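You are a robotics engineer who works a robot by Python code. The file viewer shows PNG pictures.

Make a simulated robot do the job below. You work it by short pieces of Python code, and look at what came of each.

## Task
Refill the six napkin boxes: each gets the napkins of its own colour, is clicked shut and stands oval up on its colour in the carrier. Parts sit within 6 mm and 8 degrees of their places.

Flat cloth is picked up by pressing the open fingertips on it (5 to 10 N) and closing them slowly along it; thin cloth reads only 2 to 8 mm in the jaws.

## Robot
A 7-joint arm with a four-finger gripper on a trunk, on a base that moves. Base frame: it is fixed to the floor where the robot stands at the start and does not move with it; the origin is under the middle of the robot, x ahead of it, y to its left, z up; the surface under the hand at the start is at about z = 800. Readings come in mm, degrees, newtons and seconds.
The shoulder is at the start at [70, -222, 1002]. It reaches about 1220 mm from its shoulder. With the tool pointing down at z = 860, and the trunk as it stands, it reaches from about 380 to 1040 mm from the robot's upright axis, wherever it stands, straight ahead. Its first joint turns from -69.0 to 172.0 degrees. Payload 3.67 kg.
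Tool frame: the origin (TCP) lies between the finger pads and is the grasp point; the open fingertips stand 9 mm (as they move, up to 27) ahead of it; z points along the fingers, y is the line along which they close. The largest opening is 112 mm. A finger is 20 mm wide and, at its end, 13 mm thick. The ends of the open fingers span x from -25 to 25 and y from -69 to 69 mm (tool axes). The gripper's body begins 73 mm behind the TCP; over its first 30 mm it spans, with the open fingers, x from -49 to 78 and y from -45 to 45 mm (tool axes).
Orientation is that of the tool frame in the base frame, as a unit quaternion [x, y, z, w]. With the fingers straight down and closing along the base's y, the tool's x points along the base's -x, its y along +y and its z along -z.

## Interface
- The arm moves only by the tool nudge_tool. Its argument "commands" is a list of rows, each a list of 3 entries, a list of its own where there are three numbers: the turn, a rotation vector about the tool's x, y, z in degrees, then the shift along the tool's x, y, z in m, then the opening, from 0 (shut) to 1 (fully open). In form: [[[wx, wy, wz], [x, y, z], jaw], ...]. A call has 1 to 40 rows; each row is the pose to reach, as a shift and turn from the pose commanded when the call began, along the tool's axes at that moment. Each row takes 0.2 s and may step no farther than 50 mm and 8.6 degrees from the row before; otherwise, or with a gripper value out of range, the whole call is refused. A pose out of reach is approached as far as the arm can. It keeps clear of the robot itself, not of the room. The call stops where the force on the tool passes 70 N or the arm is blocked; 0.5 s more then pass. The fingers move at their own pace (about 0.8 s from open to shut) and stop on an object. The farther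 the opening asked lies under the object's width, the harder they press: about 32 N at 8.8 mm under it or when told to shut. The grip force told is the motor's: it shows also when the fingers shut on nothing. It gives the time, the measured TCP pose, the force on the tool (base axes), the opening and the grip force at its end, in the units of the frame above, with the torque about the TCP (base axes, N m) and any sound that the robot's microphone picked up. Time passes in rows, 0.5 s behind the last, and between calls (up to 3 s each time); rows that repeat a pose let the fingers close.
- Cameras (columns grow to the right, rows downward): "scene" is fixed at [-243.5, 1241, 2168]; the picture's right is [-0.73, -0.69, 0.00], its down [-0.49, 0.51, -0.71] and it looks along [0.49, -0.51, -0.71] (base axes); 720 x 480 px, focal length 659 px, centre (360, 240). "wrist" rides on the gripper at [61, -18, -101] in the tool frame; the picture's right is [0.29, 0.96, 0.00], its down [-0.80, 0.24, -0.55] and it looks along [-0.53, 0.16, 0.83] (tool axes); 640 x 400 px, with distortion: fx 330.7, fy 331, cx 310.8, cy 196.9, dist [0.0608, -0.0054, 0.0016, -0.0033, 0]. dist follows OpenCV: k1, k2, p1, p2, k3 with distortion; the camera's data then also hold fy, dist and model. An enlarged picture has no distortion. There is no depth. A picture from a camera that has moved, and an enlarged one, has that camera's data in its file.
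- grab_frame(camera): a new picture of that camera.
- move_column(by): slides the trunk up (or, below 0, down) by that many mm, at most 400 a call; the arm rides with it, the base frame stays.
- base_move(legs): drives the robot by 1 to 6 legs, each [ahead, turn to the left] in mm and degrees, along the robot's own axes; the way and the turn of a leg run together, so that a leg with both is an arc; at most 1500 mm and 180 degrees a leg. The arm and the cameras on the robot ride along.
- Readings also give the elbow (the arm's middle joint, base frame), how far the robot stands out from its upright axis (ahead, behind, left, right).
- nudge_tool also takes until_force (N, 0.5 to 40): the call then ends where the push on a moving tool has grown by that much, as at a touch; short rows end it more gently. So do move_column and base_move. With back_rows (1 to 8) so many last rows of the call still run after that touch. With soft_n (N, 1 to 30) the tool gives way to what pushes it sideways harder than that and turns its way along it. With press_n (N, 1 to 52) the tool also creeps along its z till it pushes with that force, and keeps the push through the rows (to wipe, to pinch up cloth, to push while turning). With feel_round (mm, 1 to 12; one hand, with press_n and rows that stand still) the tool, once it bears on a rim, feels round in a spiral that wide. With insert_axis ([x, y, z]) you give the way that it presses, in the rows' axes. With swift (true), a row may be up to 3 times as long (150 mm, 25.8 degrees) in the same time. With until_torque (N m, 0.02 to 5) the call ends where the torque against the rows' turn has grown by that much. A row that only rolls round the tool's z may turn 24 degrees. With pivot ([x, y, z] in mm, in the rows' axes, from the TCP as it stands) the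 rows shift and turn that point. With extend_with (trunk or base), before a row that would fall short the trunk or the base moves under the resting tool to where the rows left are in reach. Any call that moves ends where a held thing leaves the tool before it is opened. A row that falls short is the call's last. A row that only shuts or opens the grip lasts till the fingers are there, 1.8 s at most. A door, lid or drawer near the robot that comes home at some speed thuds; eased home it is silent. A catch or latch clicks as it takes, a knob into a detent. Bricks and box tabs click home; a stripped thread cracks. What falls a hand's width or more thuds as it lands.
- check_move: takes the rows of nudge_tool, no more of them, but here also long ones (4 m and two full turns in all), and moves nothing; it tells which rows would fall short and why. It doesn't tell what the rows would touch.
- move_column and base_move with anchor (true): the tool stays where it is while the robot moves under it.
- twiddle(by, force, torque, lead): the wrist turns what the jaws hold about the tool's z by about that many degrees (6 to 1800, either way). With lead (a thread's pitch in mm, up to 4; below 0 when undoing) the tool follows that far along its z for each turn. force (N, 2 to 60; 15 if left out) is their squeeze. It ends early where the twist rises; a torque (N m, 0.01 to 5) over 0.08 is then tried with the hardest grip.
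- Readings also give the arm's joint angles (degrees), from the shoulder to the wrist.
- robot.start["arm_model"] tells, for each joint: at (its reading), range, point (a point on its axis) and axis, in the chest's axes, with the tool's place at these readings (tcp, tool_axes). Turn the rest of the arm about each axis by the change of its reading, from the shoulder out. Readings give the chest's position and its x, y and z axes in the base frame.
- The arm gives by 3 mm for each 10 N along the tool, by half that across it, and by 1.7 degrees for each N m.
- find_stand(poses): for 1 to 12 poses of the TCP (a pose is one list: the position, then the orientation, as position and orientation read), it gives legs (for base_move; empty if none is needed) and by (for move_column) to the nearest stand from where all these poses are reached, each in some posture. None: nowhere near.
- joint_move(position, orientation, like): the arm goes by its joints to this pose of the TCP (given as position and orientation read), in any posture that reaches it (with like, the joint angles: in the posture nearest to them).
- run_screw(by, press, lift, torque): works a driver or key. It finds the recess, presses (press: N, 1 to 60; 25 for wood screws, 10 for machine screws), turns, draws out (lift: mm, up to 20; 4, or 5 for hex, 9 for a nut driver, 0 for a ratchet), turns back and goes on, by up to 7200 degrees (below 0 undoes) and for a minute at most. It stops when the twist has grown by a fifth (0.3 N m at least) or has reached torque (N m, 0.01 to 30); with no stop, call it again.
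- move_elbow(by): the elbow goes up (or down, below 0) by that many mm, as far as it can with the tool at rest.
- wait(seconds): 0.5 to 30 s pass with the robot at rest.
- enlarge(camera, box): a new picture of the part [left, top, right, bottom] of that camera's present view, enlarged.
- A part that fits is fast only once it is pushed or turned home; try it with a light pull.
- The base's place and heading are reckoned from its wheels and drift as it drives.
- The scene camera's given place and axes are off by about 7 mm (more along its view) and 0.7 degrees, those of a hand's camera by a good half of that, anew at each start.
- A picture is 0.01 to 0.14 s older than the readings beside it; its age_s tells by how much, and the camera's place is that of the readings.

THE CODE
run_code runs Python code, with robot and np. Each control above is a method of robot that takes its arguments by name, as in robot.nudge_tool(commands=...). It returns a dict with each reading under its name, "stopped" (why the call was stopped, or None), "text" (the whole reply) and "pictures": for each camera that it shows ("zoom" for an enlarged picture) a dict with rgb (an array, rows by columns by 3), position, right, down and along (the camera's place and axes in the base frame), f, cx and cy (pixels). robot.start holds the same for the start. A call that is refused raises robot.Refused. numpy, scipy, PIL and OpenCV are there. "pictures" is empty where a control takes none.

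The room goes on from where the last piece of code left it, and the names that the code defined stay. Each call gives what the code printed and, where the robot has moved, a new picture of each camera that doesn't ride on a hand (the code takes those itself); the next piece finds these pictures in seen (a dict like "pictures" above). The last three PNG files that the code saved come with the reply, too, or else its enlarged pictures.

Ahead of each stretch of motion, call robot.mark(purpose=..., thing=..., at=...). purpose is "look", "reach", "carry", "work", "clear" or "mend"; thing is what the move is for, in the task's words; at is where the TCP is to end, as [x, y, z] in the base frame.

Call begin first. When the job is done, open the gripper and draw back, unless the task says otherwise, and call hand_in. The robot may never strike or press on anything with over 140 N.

Request:
begin()

```text
The code runs in /workdir/runs/start0.
t: 0.0
position: [618.9, 145.7, 1109.4]
orientation: [-0.001, 1.0, 0.0, 0.0]
force: [0.3, -0.3, -0.1]
wrist_torque: [-0.03, 0.0, -0.02]
gripper_width: 112.0
grip_force: 0.0
joint angles: [126.1, 14.5, 83.7, 93.7, 124.9, 91.2, -102.3]
elbow: [486.8, -315.2, 1300.5]
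trunk travel left (down, up): [-450.0, 390.0]
robot x, y, heading: [1.6, 0.9, -0.0]
stands out: [669.0, 280.0, 300.0, 390.0]
chest position: [1.1, -0.7, 1002.0]
chest axes: [[1.0, 0.0, -0.0002], [0.0, 1.0, 0.0002], [0.0002, -0.0002, 1.0]]
at 0 s; pictures: scene
```

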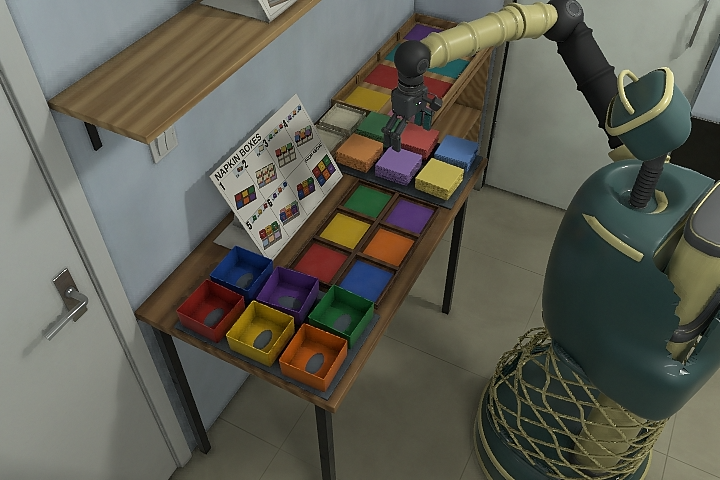

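```python
from PIL import Image
import cv2, json
print({k:v for k,v in robot.start.items() if k not in('pictures',)})
def save(p,name):
    Image.fromarray(np.asarray(p['rgb']).astype(np.uint8)).save(name)
z=robot.enlarge(camera='scene',box=[195,85,355,265]); save(z['pictures']['zoom'],'a.png')
z=robot.enlarge(camera='scene',box=[305,10,505,215]); save(z['pictures']['zoom'],'b.png')
w=robot.grab_frame(camera='wrist'); save(w['pictures']['wrist'],'c.png')
print({k:v for k,v in w['pictures']['wrist'].items() if k!='rgb'})
```

```text
{'stopped': None, 'text': 't: 0.0\nposition: [618.9, 145.7, 1109.4]\norientation: [-0.001, 1.0, 0.0, 0.0]\nforce: [0.3, -0.3, -0.1]\nwrist_torque: [-0.03, 0.0, -0.02]\ngripper_width: 112.0\ngrip_force: 0.0\njoint angles: [126.1, 14.5, 83.7, 93.7, 124.9, 91.2, -102.3]\nelbow: [486.8, -315.2, 1300.5]\ntrunk travel left (down, up): [-450.0, 390.0]\nrobot x, y, heading: [1.6, 0.9, -0.0]\nstands out: [669.0, 280.0, 300.0, 390.0]\nchest position: [1.1, -0.7, 1002.0]\nchest axes: [[1.0, 0.0, -0.0002], [0.0, 1.0, 0.0002], [0.0002, -0.0002, 1.0]]', 't': 0.0, 'position': [618.9, 145.7, 1109.4], 'orientation': [-0.001, 1.0, 0.0, 0.0], 'force': [0.3, -0.3, -0.1], 'wrist_torque': [-0.03, 0.0, -0.02], 'gripper_width': 112.0, 'grip_force': 0.0, 'joint angles': [126.1, 14.5, 83.7, 93.7, 124.9, 91.2, -102.3], 'elbow': [486.8, -315.2, 1300.5], 'trunk travel left (down, up)': [-450.0, 390.0], 'robot x, y, heading': [1.6, 0.9, -0.0], 'stands out': [669.0, 280.0, 300.0, 390.0], 'chest position': [1.1, -0.7, 1002.0], 'chest axes': [[1.0, 0.0, -0.0002], [0.0, 1.0, 0.0002], [0.0002, -0.0002, 1.0]], 'arm_model': {'at': [126.05, 14.46, 83.72, 93.7, 124.93, 91.16, -102.35], 'range': [[-66.0, 170.0], [-23.0, 147.0], [-147.0, 147.0], [2.0, 144.0], [-164.0, 164.0], [-115.0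, 115.0], [-172.0, 172.0]], 'point': [[69.8, -136.0, 0.1], [69.8, -221.3, 0.1], [191.9, -260.2, 89.1], [486.5, -315.8, 298.7], [548.6, -172.7, 322.8], [618.4, 146.1, 329.5], [618.4, 146.1, 274.5]], 'axis': [[0.0, -1.0, 0.0002], [0.5887, -0.0002, -0.8083], [0.7828, -0.2495, 0.5701], [-0.5631, 0.1061, 0.8196], [0.2139, 0.9766, 0.0205], [-0.9768, 0.214, -0.0001], [0.0002, 0.0003, -1.0]], 'slides': [False, False, False, False, False, False, False], 'tcp': [618.4, 146.2, 108.0], 'tool_axes': [[-1.0, 0.0001, -0.0002], [0.0001, 1.0, 0.0003], [0.0002, 0.0003, -1.0]]}}
{'position': array([ 557.1,  127.4, 1211.7]), 'right': array([-0.2876,  0.9577,  0.0021]), 'down': array([0.7981, 0.2384, 0.5533]), 'along': array([ 0.5295,  0.1608, -0.833 ]), 'f': 330.7, 'cx': 310.8, 'cy': 196.9, 'fy': 331.0, 'dist': array([ 0.0608, -0.0054,  0.0016, -0.0033,  0.    ]), 'model': 'radial', 'age_s': 0.045}
at 0 s; pictures: a.png, b.png, c.png
```

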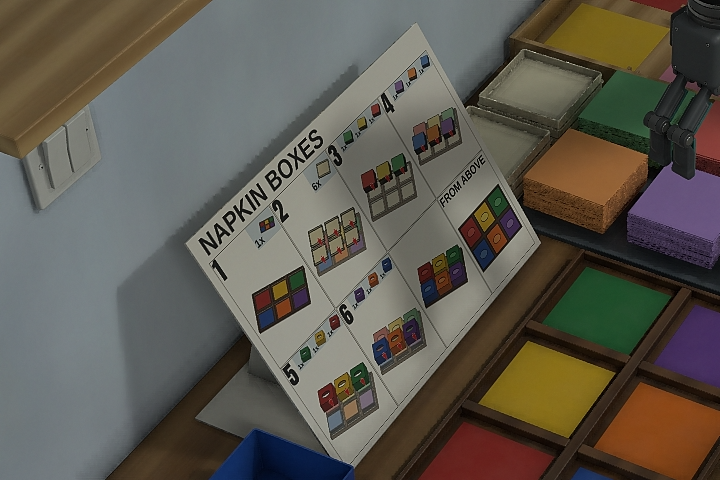

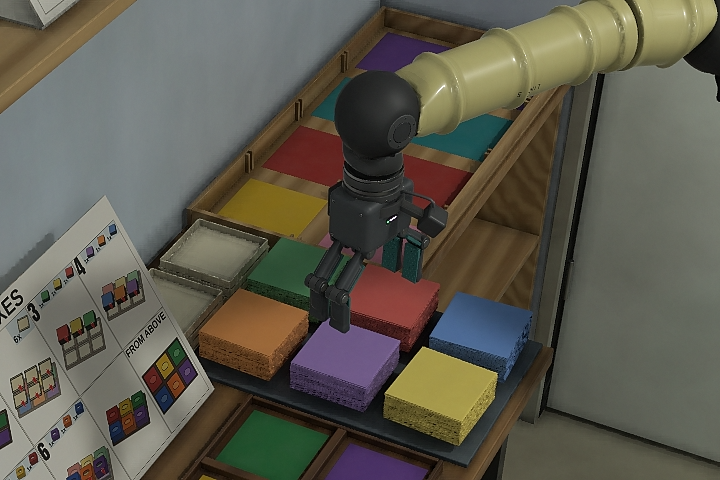

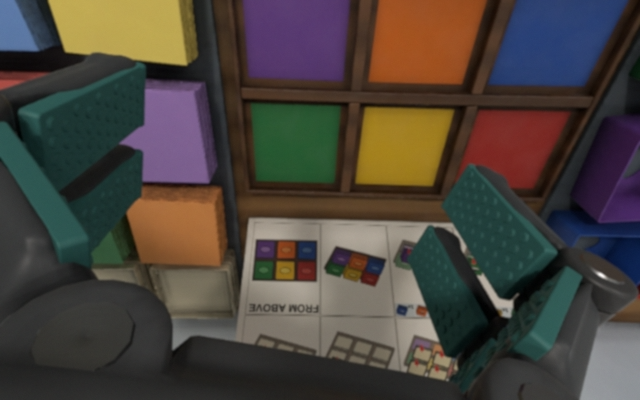

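```python
z=robot.enlarge(camera='scene',box=[205,130,295,210]); save(z['pictures']['zoom'],'a.png')
z=robot.enlarge(camera='scene',box=[250,95,340,175]); save(z['pictures']['zoom'],'b.png')
z=robot.enlarge(camera='scene',box=[235,170,335,260]); save(z['pictures']['zoom'],'c.png')
print({k:v for k,v in z['pictures']['zoom'].items() if k!='rgb'},z['pictures']['zoom']['rgb'].shape)
```

```text
{'position': array([-243.5, 1241. , 2168. ]), 'right': array([-0.7274, -0.6862,  0.    ]), 'down': array([-0.4851,  0.5142, -0.7073]), 'along': array([ 0.4853, -0.5145, -0.7069]), 'f': 3516.8, 'cx': 760.0, 'cy': 373.3, 'age_s': 0.044} (480, 720, 3)
at 0 s; pictures: a.png, b.png, c.png
```

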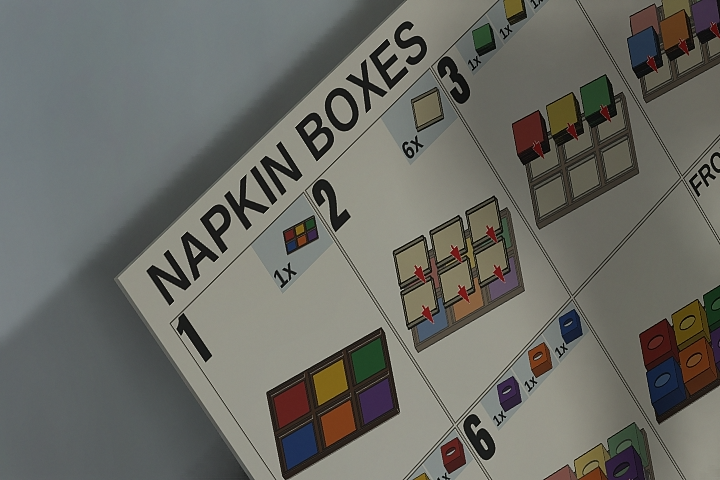

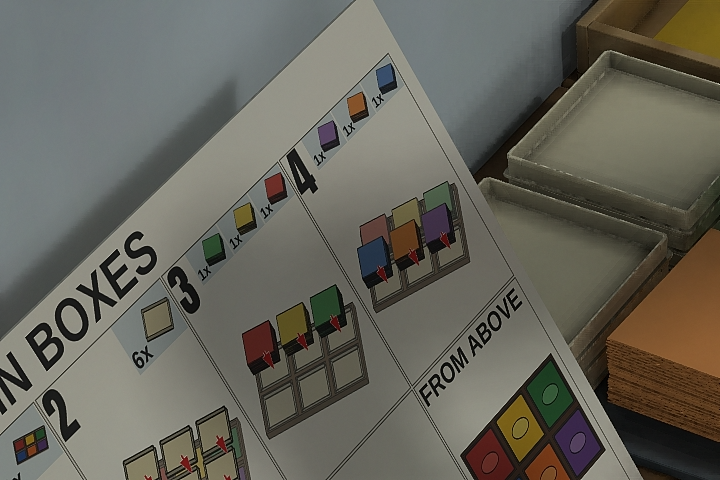

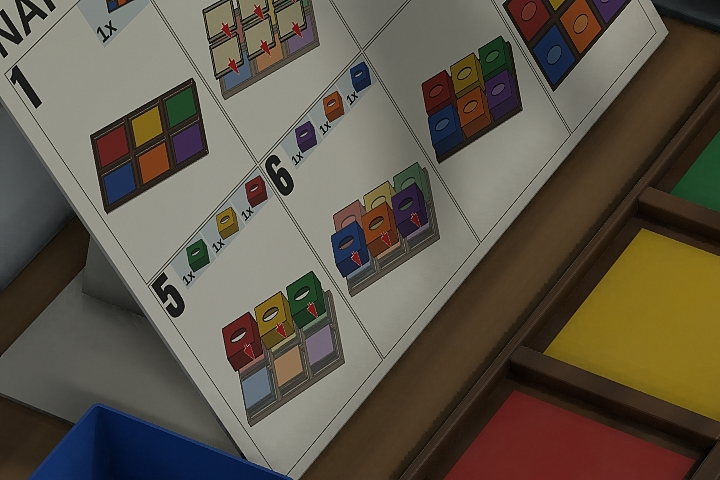

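```python
Z={}
def zoom(name,box,cam='scene'):
    z=robot.enlarge(camera=cam,box=box)['pictures']['zoom']; Z[name]=z; save(z,name+'.png'); return z
zoom('cov',[165,240,390,400]);zoom('car',[280,170,450,310]);zoom('nap',[305,90,485,210]);
```

```text
at 0 s; pictures: cov.png, car.png, nap.png
```

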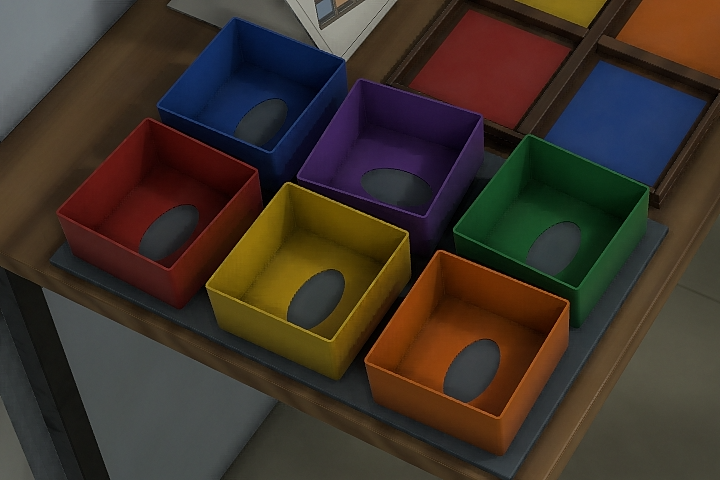

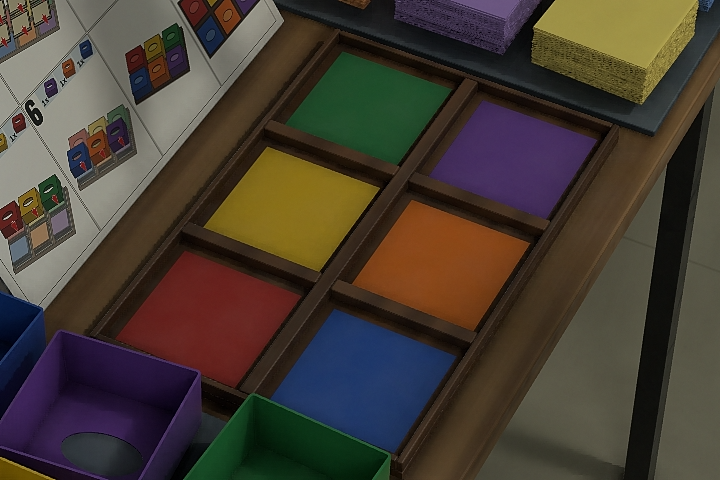

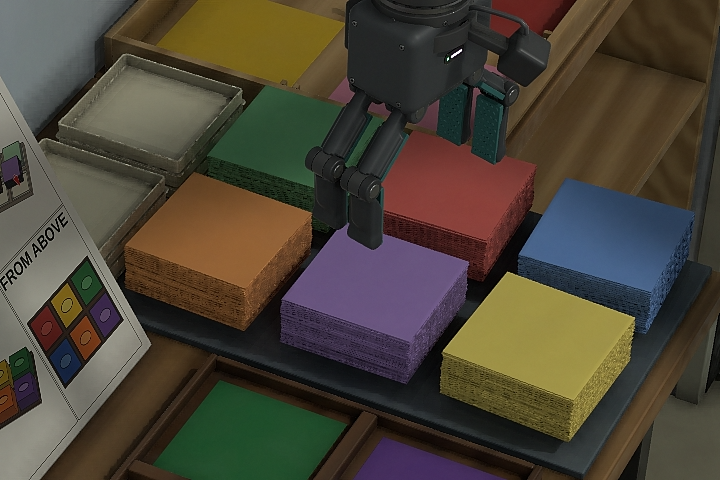

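```python
zoom('bas',[305,95,380,160]);zoom('wb',[70,230,260,350],'wrist');zoom('wc',[200,0,620,260],'wrist');
```

```text
at 0 s; pictures: bas.png, wb.png, wc.png
```

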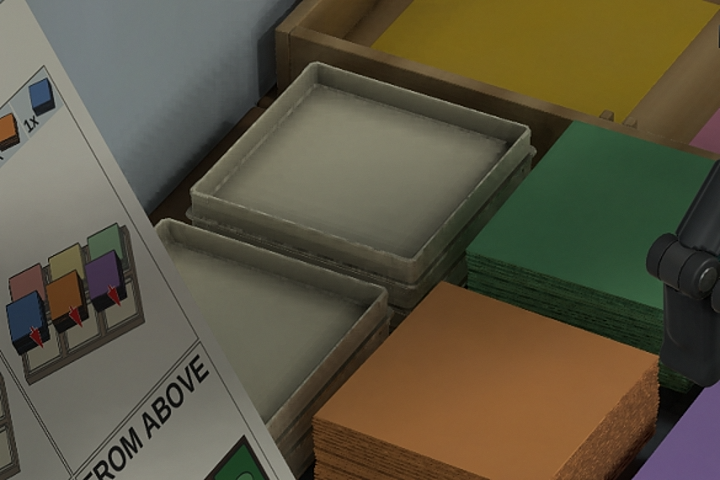

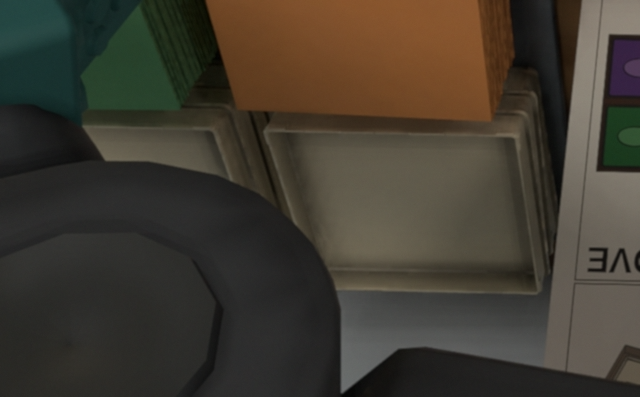

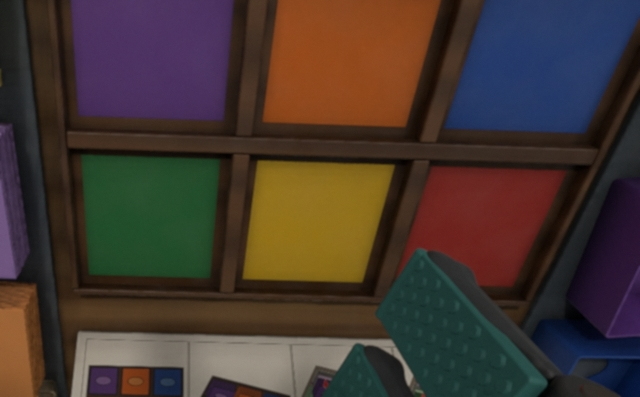

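```python
from scipy.spatial.transform import Rotation as R
from scipy.optimize import least_squares
def ray(p,uv):
    uv=np.array(uv,float)
    fy=p.get('fy',p['f'])
    if 'dist' in p and p['dist'] is not None and np.any(p['dist']):
        K=np.array([[p['f'],0,p['cx']],[0,fy,p['cy']],[0,0,1]])
        x,y=cv2.undistortPoints(uv.reshape(1,1,2),K,np.array(p['dist'],float)).ravel()
    else:
        x=(uv[0]-p['cx'])/p['f'];y=(uv[1]-p['cy'])/fy
    d=x*np.array(p['right'])+y*np.array(p['down'])+np.array(p['along'])
    return np.array(p['position'],float),d/np.linalg.norm(d)
def onz(p,uv,z):
    o,d=ray(p,uv); return o+d*(z-o[2])/d[2]
def proj(p,P):
    P=np.atleast_2d(np.array(P,float))-np.array(p['position'])
    c=np.stack([P@np.array(p['right']),P@np.array(p['down']),P@np.array(p['along'])],1)
    x=c[:,0]/c[:,2];y=c[:,1]/c[:,2]
    if 'dist' in p and p['dist'] is not None and np.any(p['dist']):
        k1,k2,p1,p2,k3=p['dist'];r2=x*x+y*y;g=1+k1*r2+k2*r2**2+k3*r2**3
        x,y=x*g+2*p1*x*y+p2*(r2+2*x*x),y*g+p1*(r2+2*y*y)+2*p2*x*y
    return np.stack([p['f']*x+p['cx'],p.get('fy',p['f'])*y+p['cy']],1)
def tri(*obs):
    A=np.zeros((3,3));b=np.zeros(3);rs=[]
    for p,uv in obs:
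        o,d=ray(p,uv);M=np.eye(3)-np.outer(d,d);A+=M;b+=M@o;rs.append((o,M))
    X=np.linalg.solve(A,b);return X,[round(float(np.linalg.norm(M@(X-o))),1) for o,M in rs]
np.set_printoptions(precision=1,suppress=True,linewidth=150)
for k in Z: print(k,{a:b for a,b in Z[k].items() if a in('f','cx','cy','position')},Z[k]['rgb'].shape)
# carrier colour patch corners
for n,a,b in [('green far-right',(343,51),(88,276)),('green near-right',(453,86),(82,154)),('green near-left',(398,167),(220,158)),('yellow far-right',(268,147),(243,279)),('yellow near-right',(381,188),(257,160)),('yel near-left',(319,273),(394,164)),('red near-right',(301,296),(431,167)),('blue far-left',(262,401),(586,133)),('purple far-right',(483,101),(78,119))]:
    print(n,*tri((Z['car'],a),(Z['wc'],b)))
```

```text
cov {'position': array([-243.5, 1241. , 2168. ]), 'f': 1978.2, 'cx': 607.5, 'cy': 0.0} (480, 720, 3)
car {'position': array([-243.5, 1241. , 2168. ]), 'f': 2260.8, 'cx': 342.9, 'cy': 240.0} (480, 720, 3)
nap {'position': array([-243.5, 1241. , 2168. ]), 'f': 2637.6, 'cx': 220.0, 'cy': 600.0} (480, 720, 3)
bas {'position': array([-243.5, 1241. , 2168. ]), 'f': 4869.4, 'cx': 489.2, 'cy': 1070.8} (480, 720, 3)
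wb {'position': array([ 557.1,  127.4, 1211.7]), 'f': 1105.1, 'cx': 791.3, 'cy': -106.1} (397, 640, 3)
wc {'position': array([ 557.1,  127.4, 1211.7]), 'f': 513.8, 'cx': 173.6, 'cy': 299.5} (397, 640, 3)
green far-right [792.1 126.3 867.8] [15.8, 15.8]
green near-right [683.7 106.1 887.5] [10.7, 10.7]
green near-left [666.7 195.7 864.2] [9.9, 9.9]
yellow far-right [764.7 249.8 854.4] [14.3, 14.3]
yellow near-right [661.9 221.7 860.7] [10.1, 10.1]
yel near-left [639.  321.2 849.2] [9.9, 9.9]
red near-right [633.1 348.8 847.8] [9.5, 9.5]
blue far-left [580.6 445.6 841.9] [10.0, 10.0]
purple far-right [660.7  98.  881.9] [7.0, 7.0]
at 0 s; pictures: none, as the robot has not moved
```

```python
print('wrist')
for n,b in [('green',[(88,276),(82,154),(220,158),(209,278)]),('yellow',[(243,279),(257,160),(394,164),(364,283)]),('red',[(431,167),(565,170),(516,286)]),('purple',[(78,119),(224,122)]),('orange',[(262,122),(407,127)]),('blue',[(443,129),(586,133)]),('frame',[(74,291),(527,301),(68,133),(597,149)])]:
    print(n,[onz(Z['wc'],q,806) for q in b])
print('scene')
for n,b in [('green',[(343,51),(453,86),(398,167)]),('yellow',[(268,147),(381,188),(319,273),(204,226)]),('red',[(186,250),(301,296),(236,389),(117,336)]),('purple',[(483,101),(598,140),(548,219)]),('orange',[(413,200),(531,242),(474,333)]),('blue',[(335,310),(456,357),(396,452),(271,397)])]:
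    print(n,[onz(Z['car'],q,806) for q in b])
print('covers rim at z=865')
cv={'blue':[(234,17),(346,60),(272,151),(157,104)],'red':[(148,118),(260,170),(170,269),(57,213)],'purple':[(360,78),(484,116),(426,218),(297,176)],'yellow':[(288,182),(409,233),(331,342),(206,286)],'green':[(529,135),(650,184),(578,285),(453,231)],'orange':[(440,250),(569,301),(498,419),(365,362)]}
for n,b in cv.items():
    P=np.array([onz(Z['cov'],q,865) for q in b]);print(n,P.mean(0),np.linalg.norm(P-np.roll(P,1,0),axis=1),np.degrees(np.arctan2(*(P[0]-P[1]+P[3]-P[2])[1::-1])))
print(onz(Z['cov'],(498,419),865),onz(Z['cov'],(498,458),805))
```

```text
wrist
green [array([812.7, 122.8, 806. ]), array([702.5,  95.7, 806. ]), array([673.9, 202.2, 806. ]), array([782.8, 230.2, 806. ])]
yellow [array([774.9, 260.6, 806. ]), array([666.9, 231.2, 806. ]), array([638.3, 338.4, 806. ]), array([746.7, 369.9, 806. ])]
red [array([631.9, 368.5, 806. ]), array([602.8, 474.3, 806. ]), array([709. , 507.5, 806. ])]
purple [array([676.6,  87.5, 806. ]), array([646.5, 195.7, 806. ])]
orange [array([638.1, 223.8, 806. ]), array([609.3, 333. , 806. ])]
blue [array([602.6, 360.6, 806. ]), array([573.2, 469.5, 806. ])]
frame [array([832.5, 113.5, 806. ]), array([720.4, 528.3, 806. ]), array([689.3,  82. , 806. ]), array([581.1, 486.9, 806. ])]
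scene
green [array([862.1,  68.8, 806. ]), array([755. ,  35.7, 806. ]), array([718.6, 150.2, 806. ])]
yellow [array([820.2, 210.3, 806. ]), array([711.4, 180.2, 806. ]), array([679.2, 292. , 806. ]), array([789.8, 319.1, 806. ])]
red [array([780.1, 349.8, 806. ]), array([671.7, 321.5, 806. ]), array([638.1, 430.9, 806. ]), array([749.7, 457.2, 806. ])]
purple [array([721.5,  32.5, 806. ]), array([612.6,   1.9, 806. ]), array([580.7, 110. , 806. ])]
orange [array([681. , 172.3, 806. ]), array([573.4, 141.6, 806. ]), array([539.6, 254.4, 806. ])]
blue [array([640.1, 313.7, 806. ]), array([532.9, 284.4, 806. ]), array([501.1, 391.3, 806. ]), array([611.8, 417.8, 806. ])]
covers rim at z=865
blue [811.1 586.  865. ] [120.6 121.5 120.9 121.4] 16.6062957368668
red [770.6 721.2 865. ] [121.9 121.5 121.9 119.6] 13.966964372088512
purple [664.5 551.1 865. ] [122.2 122.  122.4 122.2] 21.377100074674743
yellow [622.8 681.2 865. ] [122.3 120.5 122.2 120.5] 16.15433220434611
green [515.  504.3 865. ] [122.1 118.4 122.3 118.7] 15.420056099002137
orange [475.3 641.  865. ] [122.6 119.3 123.4 119. ] 17.393314922449683
[399.6 681.9 865. ] [403.4 681.4 805. ]
at 0 s; pictures: none, as the robot has not moved
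```

```python
zoom('n1',[395,125,485,205]);zoom('n2',[330,125,430,195]);zoom('c1',[270,300,385,395]);
```

```text
at 0 s; pictures: n1.png, n2.png, c1.png
```

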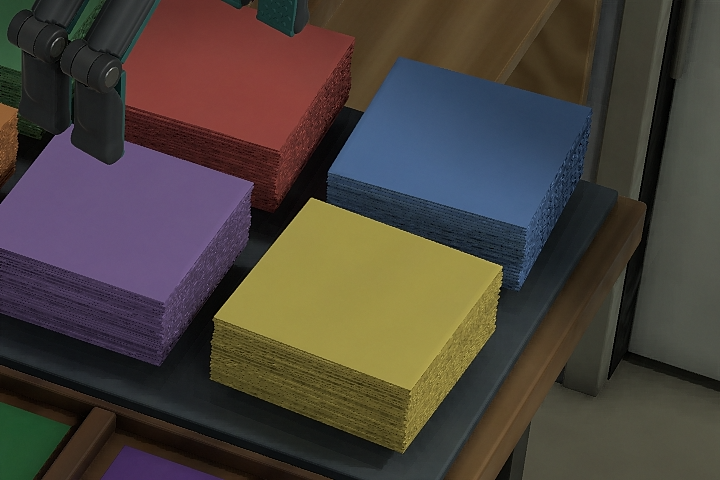

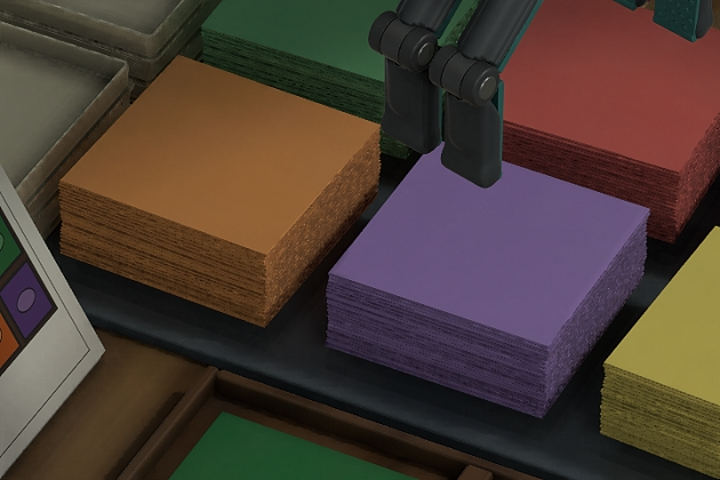

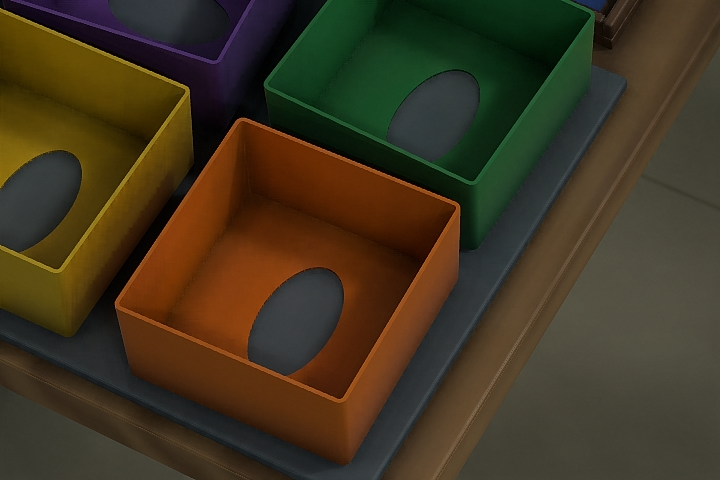

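```python
def quad(p,b,z):
    P=np.array([onz(p,q,z) for q in b]);return P.mean(0),np.linalg.norm(P-np.roll(P,1,0),axis=1),round(np.degrees(np.arctan2(*(P[0]-P[1]+P[3]-P[2])[1::-1])),1)
def height(p,top,bot,z0):
    B=onz(p,bot,z0)
    r=least_squares(lambda h:(proj(p,B+[0,0,h[0]])[0]-top),[40]);return r.x[0],r.fun
print(height(Z['n1'],(411,390),(403,453),804),height(Z['n2'],(266,254),(265,327),804),height(Z['c1'],(343,402),(346,464),804))
print('yel',quad(Z['n1'],[(311,198),(503,266),(411,390),(214,318)],850))
print('blue',quad(Z['n1'],[(399,57),(592,107),(527,228),(329,173)],850))
print('orange',quad(Z['n2'],[(179,56),(381,125),(266,254),(59,181)],850))
print('base',quad(Z['bas'],[(313,60),(533,125),(413,265),(187,193)],850))
print('cover',quad(Z['c1'],[(241,115),(463,201),(346,405),(112,304)],868))
for q in [(325,267),(344,293),(248,345),(273,375),(278,289),(322,347)]: print(onz(Z['c1'],q,806))
print('wrist base',[onz(Z['wb'],q,850) for q in [(264,126),(524,133),(542,293)]])
W0=w['pictures']['wrist']
print('wrist nap',[onz(W0,q,850) for q in [(141,149),(197,81),(206,182),(127,198),(218,202),(220,266),(139,263)]])
```

```text
(np.float64(42.986526817284535), array([0., 0.])) (np.float64(43.893002358381146), array([-0.2, -0. ])) (np.float64(52.34163826409722), array([-1.2,  0.1]))
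yel (array([ 681.2, -105.6,  850. ]), array([116.5, 112.9, 115.8, 112.7]), np.float64(12.6))
blue (array([ 722. , -246.5,  850. ]), array([116.2, 112.4, 117.5, 112.5]), np.float64(18.5))
orange (array([958.1, -31.8, 850. ]), array([115.3, 113. , 114.8, 113. ]), np.float64(13.6))
base (array([1121.9, -118.9,  850. ]), array([124.3, 119.5, 125.8, 120.5]), np.float64(15.5))
cover (array([473.9, 641.4, 868. ]), array([123.1, 121.2, 125.3, 124.2]), np.float64(17.5))
[489.8 606.9 806. ]
[472.  611.3 806. ]
[484.2 664.3 806. ]
[463.  667.8 806. ]
[497.2 631.8 806. ]
[457.3 640.5 806. ]
wrist base [array([977.5,   3.4, 850. ]), array([948.2, 117.6, 850. ]), array([1060.9,  145. ,  850. ])]
wrist nap [array([779.2, -13.2, 850. ]), array([681. ,  40.8, 850. ]), array([803.2,  63.9, 850. ]), array([856. , -28.5, 850. ]), array([829.6,  82.5, 850. ]), array([945.6, 102.2, 850. ]), array([971.1, -11.5, 850. ])]
at 0 s; pictures: none, as the robot has not moved
```

```python
from PIL import ImageDraw
def pose(r): return np.array(r['position'],float),R.from_quat(r['orientation'])
p0,R0=pose(robot.start)
g=zoom('g',[375,85,455,160])
tips=np.array([[x,y,9] for x in(-25,-5,5,25) for y in(-69,-56,56,69)])
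def overlay(p,P,name,col=(255,0,0),r=2):
    im=Image.fromarray(np.asarray(p['rgb']).astype(np.uint8));d=ImageDraw.Draw(im)
    for u,v in proj(p,P): d.ellipse([u-r,v-r,u+r,v+r],outline=col)
    im.save(name)
overlay(g,p0+R0.apply(tips),'g.png')
for t,q in zip(tips,proj(g,p0+R0.apply(tips))): print(t,q)
print({a:b for a,b in g.items() if a!='rgb'})
```

```text
[-25 -69   9] [370.6 343.8]
[-25 -56   9] [350.8 357.2]
[-25  56   9] [174.2 477.5]
[-25  69   9] [152.9 492. ]
[ -5 -69   9] [407.2 363.3]
[ -5 -56   9] [387.5 376.9]
[-5 56  9] [211.1 498.5]
[-5 69  9] [189.8 513.1]
[  5 -69   9] [425.7 373.1]
[  5 -56   9] [406.  386.8]
[ 5 56  9] [229.7 509.1]
[ 5 69  9] [208.4 523.8]
[ 25 -69   9] [462.9 392.9]
[ 25 -56   9] [443.2 406.7]
[25 56  9] [267.2 530.4]
[25 69  9] [246.  545.3]
{'position': array([-243.5, 1241. , 2168. ]), 'right': array([-0.7, -0.7,  0. ]), 'down': array([-0.5,  0.5, -0.7]), 'along': array([ 0.5, -0.5, -0.7]), 'f': 4220.1, 'cx': 8.0, 'cy': 992.0, 'age_s': 0.044}
at 0 s; pictures: g.png
```

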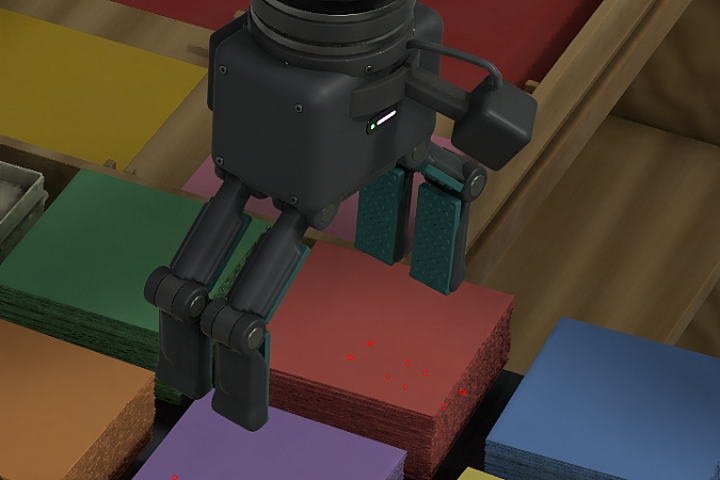

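```python
zoom('w1',[0,30,240,270],'wrist');zoom('w2',[390,150,640,390],'wrist');zoom('w3',[110,0,300,130],'wrist');
```

```text
at 0 s; pictures: w1.png, w2.png, w3.png
```

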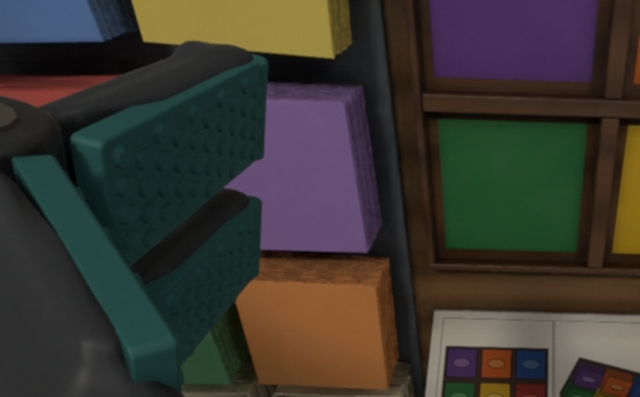

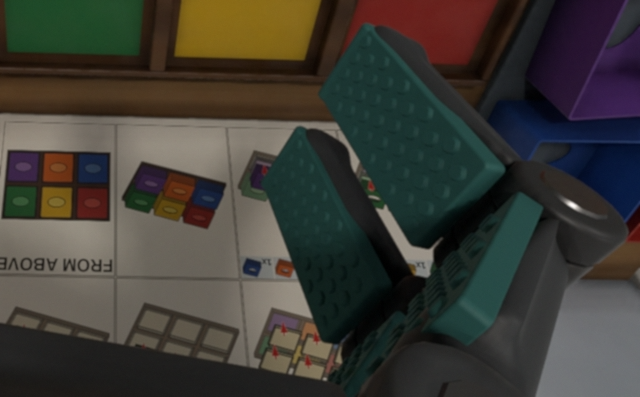

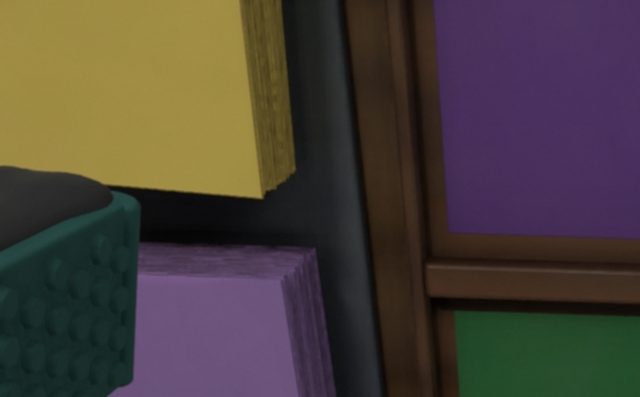

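```python
def corr(p,c):
    # c: rotvec(deg) and shift(mm) in camera axes
    M=np.stack([p['right'],p['down'],p['along']],1).astype(float)
    M2=M@R.from_rotvec(np.radians(c[:3])).as_matrix()
    q=dict(p);q['right'],q['down'],q['along']=M2.T;q['position']=np.array(p['position'],float)+M@c[3:6];return q
def rot2(a): a=np.radians(a);return np.array([[np.cos(a),-np.sin(a),0],[np.sin(a),np.cos(a),0],[0,0,1]])
cells={'green':(.5,-1),'yellow':(.5,0),'red':(.5,1),'purple':(-.5,-1),'orange':(-.5,0),'blue':(-.5,1)}
FR,NR,NL,FL=(1,-1),(-1,-1),(-1,1),(1,1)
car_obs=[('wc','green',FR,(88,276)),('wc','green',NR,(82,154)),('wc','green',FL,(209,278)),('wc','yellow',FR,(243,279)),('wc','yellow',FL,(364,283)),('wc','red',FL,(516,286)),('wc','purple',FR,(78,119)),('wc','purple',FL,(224,122)),('wc','orange',FR,(262,122)),('wc','orange',FL,(407,127)),('wc','blue',FR,(443,129)),('wc','blue',FL,(586,133)),
('car','green',FR,(343,51)),('car','green',NR,(453,86)),('car','yellow',FR,(268,147)),('car','yellow',NR,(381,188)),('car','red',FR,(186,250)),('car','red',NR,(301,296)),('car','purple',FR,(483,101)),('car','purple',NR,(598,140)),('car','orange',FR,(413,200)),('car','orange',NR,(531,242)),('car','blue',FR,(335,310)),('car','blue',NR,(456,357))]
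tip_obs=[('g',(-25,-56,9),(354,247)),('g',(-5,-56,9),(393,265)),('g',(5,-56,9),(409,276)),('g',(25,-56,9),(448,294)),('g',(25,56,9),(268,421)),
('w1',(25,-56,9),(267,56)),('w1',(5,-56,9),(264,158)),('w1',(-5,-56,9),(261,199)),('w1',(-25,-56,9),(259,274)),('w2',(25,56,9),(366,22)),('w2',(5,56,9),(318,93)),('w2',(-5,56,9),(297,126)),('w2',(-25,56,9),(262,178))]
naps=['yellow','blue','orange','purple']
nap_obs=[('n1','yellow',FR,1,(311,198)),('n1','yellow',NR,1,(503,266)),('n1','yellow',NL,1,(411,390)),('n1','yellow',FL,1,(214,318)),('n1','yellow',NL,0,(403,453)),('n1','yellow',FL,0,(209,380)),
('n1','blue',FR,1,(399,57)),('n1','blue',NR,1,(592,107)),('n1','blue',NL,1,(527,228)),('n1','blue',FL,1,(329,173)),
('n2','orange',FR,1,(179,56)),('n2','orange',NR,1,(381,125)),('n2','orange',NL,1,(266,254)),('n2','orange',FL,1,(59,181)),('n2','orange',NL,0,(265,327)),
('n2','purple',NR,1,(650,209)),('n2','purple',NL,1,(549,346)),('n2','purple',FL,1,(328,272)),('n2','purple',NL,0,(543,418)),
('w3','yellow',FL,1,(262,198)),('w1','yellow',FR,1,(142,41)),('w3','purple',NL,1,(282,279)),('w1','purple',FL,1,(367,252)),('w1','orange',NL,1,(377,285)),('w1','orange',FL,1,(388,388)),('w1','orange',FR,1,(258,383)),('w3','purple',NL,0,(315,248))]
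def cam(k,x): return corr(Z[k],x[6:12] if k[0]=='w' else x[0:6])
def res(x,v=False):
    r=list(x[0:3]/0.9)+list(x[3:6]/8)+list(x[6:9]/0.45)+list(x[9:12]/4)
    cx,cy,cz,ya,px,py,s=x[12:19]
    for k,n,c,uv in car_obs:
        P=np.array([cx,cy,cz])+rot2(ya)@[cells[n][0]*px+c[0]*s/2,cells[n][1]*py+c[1]*s/2,0]
        e=proj(cam(k,x),P)[0]-uv;r+=list(e/1.2)
        if v:print(k,n,c,e)
    for k,t,uv in tip_obs:
        e=proj(cam(k,x),p0+R0.apply(t))[0]-uv;r+=list(e/(3 if k=='g' else 5))
        if v:print(k,t,e)
    a,b,h,z0=x[19:23]
    for k,n,c,top,uv in nap_obs:
        i=23+3*naps.index(n)
        P=np.array([x[i],x[i+1],z0+top*h])+rot2(x[i+2])@[c[0]*a/2,c[1]*b/2,0]
        e=proj(cam(k,x),P)[0]-uv;r+=list(e/2)
        if v:print(k,n,c,e)
    r.append((z0-cz)/4)
    return np.array(r)
x0=np.r_[np.zeros(12),670,280,806,15,142,142,112,112,112,44,804,630,-50,15,680,-190,15,900,30,15,760,0,15]
sol=least_squares(res,x0);x=sol.x;res(x,True);print(x,sol.cost)
print(np.sqrt(np.diag(np.linalg.inv(sol.jac.T@sol.jac))))
```

```text
wc green (1, -1) [ 1.  -0.9]
wc green (-1, -1) [-1.2  0.8]
wc green (1, 1) [1.4 0.3]
wc yellow (1, -1) [0.3 0.2]
wc yellow (1, 1) [-0.7 -0.7]
wc red (1, 1) [-1.6  0.3]
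wc purple (1, -1) [ 0.2 -2.2]
wc purple (1, 1) [-0.5 -0.5]
wc orange (1, -1) [0.8 0.7]
wc orange (1, 1) [-0.9  0.3]
wc blue (1, -1) [ 1.9 -0.4]
wc blue (1, 1) [0.3 0.2]
car green (1, -1) [-0.1 -0.6]
car green (-1, -1) [-0.1  2.6]
car yellow (1, -1) [-0.5 -0.8]
car yellow (-1, -1) [ 0.  -0.1]
car red (1, -1) [-0.8  0.7]
car red (-1, -1) [1.4 0.4]
car purple (1, -1) [-0.3 -2.1]
car purple (-1, -1) [-0.2 -1.1]
car orange (1, -1) [-1.2 -0.8]
car orange (-1, -1) [-0.2  0.9]
car blue (1, -1) [-0.8 -1.2]
car blue (-1, -1) [ 1.3 -0.3]
g (-25, -56, 9) [-0.4 -1.3]
g (-5, -56, 9) [-2.5  0.3]
g (5, -56, 9) [ 0.1 -0.8]
g (25, -56, 9) [-1.3  1.2]
g (25, 56, 9) [ 2.3 -0.5]
w1 (25, -56, 9) [0.6 1.1]
w1 (5, -56, 9) [-0.2 -2.1]
w1 (-5, -56, 9) [ 1.2 -0.3]
w1 (-25, -56, 9) [ 0.4 -0.2]
w2 (25, 56, 9) [-1.4 -2.4]
w2 (5, 56, 9) [ 0.2 -0.8]
w2 (-5, 56, 9) [ 0.7 -1.7]
w2 (-25, 56, 9) [-0.9  3.5]
n1 yellow (1, -1) [ 0.4 -0.6]
n1 yellow (-1, -1) [0.1 0.2]
n1 yellow (-1, 1) [-0.4  0.8]
n1 yellow (1, 1) [ 0.4 -0.7]
n1 yellow (-1, 1) [-0.3  0.5]
n1 yellow (1, 1) [ 0.6 -0.1]
n1 blue (1, -1) [-0.3 -1.1]
n1 blue (-1, -1) [0.1 0.6]
n1 blue (-1, 1) [0.5 0.3]
n1 blue (1, 1) [-0.4  0.1]
n2 orange (1, -1) [ 0.3 -1.7]
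n2 orange (-1, -1) [ 0.1 -0.4]
n2 orange (-1, 1) [-0.2  2.2]
n2 orange (1, 1) [0.6 0.3]
n2 orange (-1, 1) [0.5 0.6]
n2 purple (-1, -1) [ 0.6 -0.9]
n2 purple (-1, 1) [-1.1  1.5]
n2 purple (1, 1) [0.9 1.2]
n2 purple (-1, 1) [0.3 1. ]
w3 yellow (1, 1) [-1.  -0.2]
w1 yellow (1, -1) [2.1 1. ]
w3 purple (-1, 1) [-0.5  1.7]
w1 purple (1, 1) [0.  0.2]
w1 orange (-1, 1) [-1.1  1.7]
w1 orange (1, 1) [-0.4  1.2]
w1 orange (1, -1) [1.5 0.2]
w3 purple (-1, 1) [-0.7 -0.5]
[  -1.4    0.     0.3   -1.9    1.8    2.3    0.1    0.3   -0.5    2.6   -1.1    3.8  635.6  283.3  807.6   15.4  139.2  140.1  110.1  108.   108.9
   41.9  820.3  623.1  -27.9   12.5  659.6 -159.7   18.5  887.    44.3   13.4  755.2    7.6   15. ] 30.13016072768155
[0.1 0.2 0.2 5.9 4.5 7.7 0.2 0.2 0.2 0.7 0.6 0.8 1.4 1.2 2.1 0.2 0.8 0.7 0.7 0.7 0.8 0.8 2.3 1.2 1.7 0.4 1.7 2.3 0.5 2.2 1.7 0.4 1.6 1.5 0.5]
at 0 s; pictures: none, as the robot has not moved
```

```python
CS=x[0:6].copy();CW=x[6:12].copy()
S=lambda k:corr(Z[k],CS); Wc=lambda k:corr(Z[k],CW)
for z0 in(805,812,820):
    h=height(S('c1'),(343,402),(346,464),z0)[0];print(z0,h)
    for n,b in cv.items(): print(n,*quad(S('cov'),b,z0+h))
    print([onz(S('c1'),q,z0+2) for q in [(325,267),(344,293),(248,345),(273,375),(278,289),(322,347)]])
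print(tri((S('bas'),(387,288)),(Wc('wb'),(264,126))),tri((S('bas'),(163,217)),(Wc('wb'),(330,290))))
print('base',quad(S('bas'),[(313,60),(533,125),(413,265),(187,193)],865))
zoom('t1',[400,165,490,215]);zoom('t2',[130,280,260,380]);zoom('t3',[310,120,350,160]);
```

```text
805 53.38841527489323
blue [773.2 621.  858.4] [116.6 118.6 116.9 118.7] 16.7
red [736.4 752.7 858.4] [118.5 118.8 118.6 117.2] 14.1
purple [630.1 586.6 858.4] [118.1 119.5 118.3 120. ] 21.4
yellow [591.6 713.3 858.4] [118.9 118.1 118.9 118.3] 16.2
green [483.6 540.4 858.4] [118.3 116.  118.6 116.6] 15.6
orange [446.8 673.6 858.4] [119.2 117.2 120.1 117.1] 17.5
[array([456.2, 644.4, 807. ]), array([438.9, 648.6, 807. ]), array([451.5, 700.2, 807. ]), array([431. , 703.6, 807. ]), array([463.8, 668.7, 807. ]), array([425., 677., 807.])]
812 53.11364345975046
blue [768.  624.2 865.1] [116.  118.  116.3 118.1] 16.7
red [731.3 755.2 865.1] [117.9 118.2 118.  116.6] 14.1
purple [625.6 589.9 865.1] [117.5 118.8 117.7 119.4] 21.4
yellow [587.3 716.  865.1] [118.3 117.5 118.3 117.7] 16.2
green [479.9 544.  865.1] [117.7 115.4 118.  116. ] 15.6
orange [443.2 676.5 865.1] [118.6 116.6 119.5 116.5] 17.5
[array([452.6, 647.5, 814. ]), array([435.4, 651.6, 814. ]), array([448., 703., 814.]), array([427.5, 706.4, 814. ]), array([460.2, 671.6, 814. ]), array([421.6, 679.9, 814. ])]
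820 52.79961891861823
blue [762.  627.8 872.8] [115.3 117.3 115.6 117.4] 16.7
red [725.6 758.1 872.8] [117.2 117.5 117.3 115.9] 14.1
purple [620.5 593.8 872.8] [116.8 118.1 117.  118.7] 21.4
yellow [582.4 719.1 872.8] [117.6 116.8 117.6 117. ] 16.2
green [475.6 548.2 872.8] [117.  114.7 117.3 115.3] 15.6
orange [439.2 679.9 872.8] [117.9 115.9 118.8 115.8] 17.5
[array([448.5, 651. , 822. ]), array([431.4, 655.1, 822. ]), array([443.9, 706.2, 822. ]), array([423.5, 709.5, 822. ]), array([456., 675., 822.]), array([417.7, 683.3, 822. ])]
(array([980.7,   9. , 845. ]), [0.9, 0.9]) (array([1081.6,   48.3,  853.1]), [1.5, 1.5])
base (array([1037.1,  -33.1,  865. ]), array([115.1, 113.1, 116.6, 114.3]), np.float64(15.9))
at 0 s; pictures: t1.png, t2.png, t3.png
```

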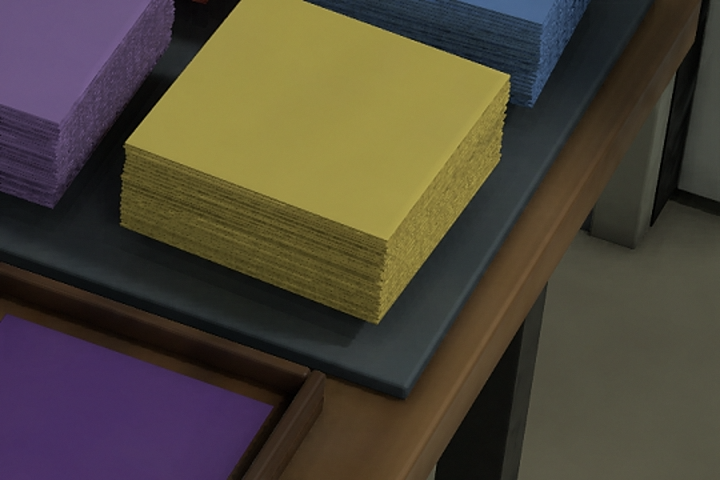

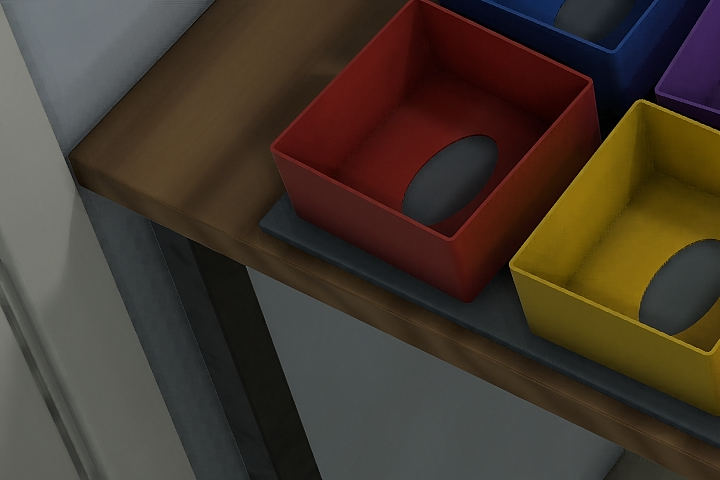

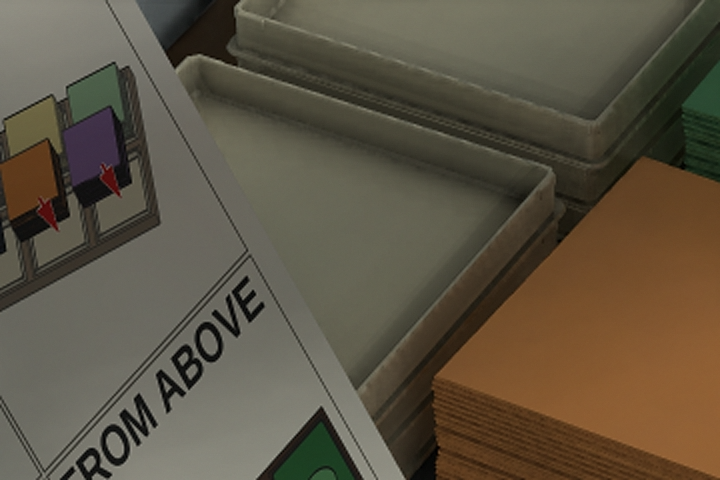

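```python
YAW=15.4;T=rot2(YAW)
tb=lambda P:np.array(P)@T      # base -> table axes
bs=lambda P:np.array(P,float)@T.T    # table -> base
Z['full']=robot.start['pictures']['scene'];Z['w0']=W0
zoom('sh',[195,85,355,265]);
print('sheet br',tb(tri((S('sh'),(541,243)),(Wc('wc'),(77,332)))[0]),tb(onz(S('sh'),(541,243),800)),'bl',tb(onz(S('sh'),(349,471),800)))
yb=tb(onz(S('sh'),(541,243),800))[1]
def ony(p,uv,y,ax=1):
    o,d=ray(p,uv);o=tb(o);d=tb(d);return o+d*(y-o[ax])/d[ax]
print('sheet top right',ony(S('sh'),(417,23),yb),'top left',ony(S('sh'),(184,243),tb(onz(S('sh'),(349,471),800))[1]))
for n,q in [('table far left',(135,312)),('table near left',(334,405)),('table near right',(488,160))]: print(n,tb(onz(S('full'),q,800)))
xw=tb(onz(S('full'),(135,312),800))[0]+10
print('shelf at wall',ony(S('full'),(48,101),xw,0));zs=ony(S('full'),(48,101),xw,0)[2];print('shelf front',tb(onz(S('full'),(146,138),zs)))
print('carrier',tb([635.6,283.3,807]))
for n,b in cv.items(): print(n,tb(quad(S('cov'),b,860)[0]))
print('trayR',tb(quad(S('bas'),[(313,60),(533,125),(413,265),(187,193)],850)[0]),quad(S('bas'),[(313,60),(533,125),(413,265),(187,193)],850)[1:])
print('trayL',tb(onz(S('bas'),(387,288),850)),tb(onz(S('bas'),(163,217),850)))
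for i,n in enumerate(naps): print(n,tb([*x[23+3*i:25+3*i],0]))
zoom('d1',[335,215,395,255]);zoom('d2',[340,270,400,310]);zoom('f1',[380,115,420,155])
```

```text
sheet br [ 882.4 -107.5  801.7] [ 883.4 -109.2  800. ] bl [886.8 299.8 800. ]
sheet top right [1032.8 -109.2 1059.4] top left [1046.8  299.8 1048.3]
table far left [1103.5  610.3  800. ]
table near left [514.3 605.7 800. ]
table near right [ 505.6 -395.5  800. ]
shelf at wall [1113.5  605.  1443.3]
shelf front [ 872.6  607.9 1443.3]
carrier [688.  104.3 807. ]
blue [909.4 394.4 860. ]
red [908.8 531.  860. ]
purple [762.4 399.2 860. ]
yellow [759.  531.5 860. ]
green [609.1 393.7 860. ]
orange [609.  531.7 860. ]
trayR [1001.3 -325.4  850. ] (array([116.4, 114.4, 117.9, 115.7]), np.float64(15.9))
trayL [ 945.5 -247.   850. ] [1059.4 -246.3  850. ]
yellow [ 593.3 -192.4    0. ]
blue [ 593.5 -329.2    0. ]
orange [ 866.9 -192.9    0. ]
purple [ 730.1 -193.2    0. ]
at 0 s; pictures: d1.png, d2.png, f1.png
```

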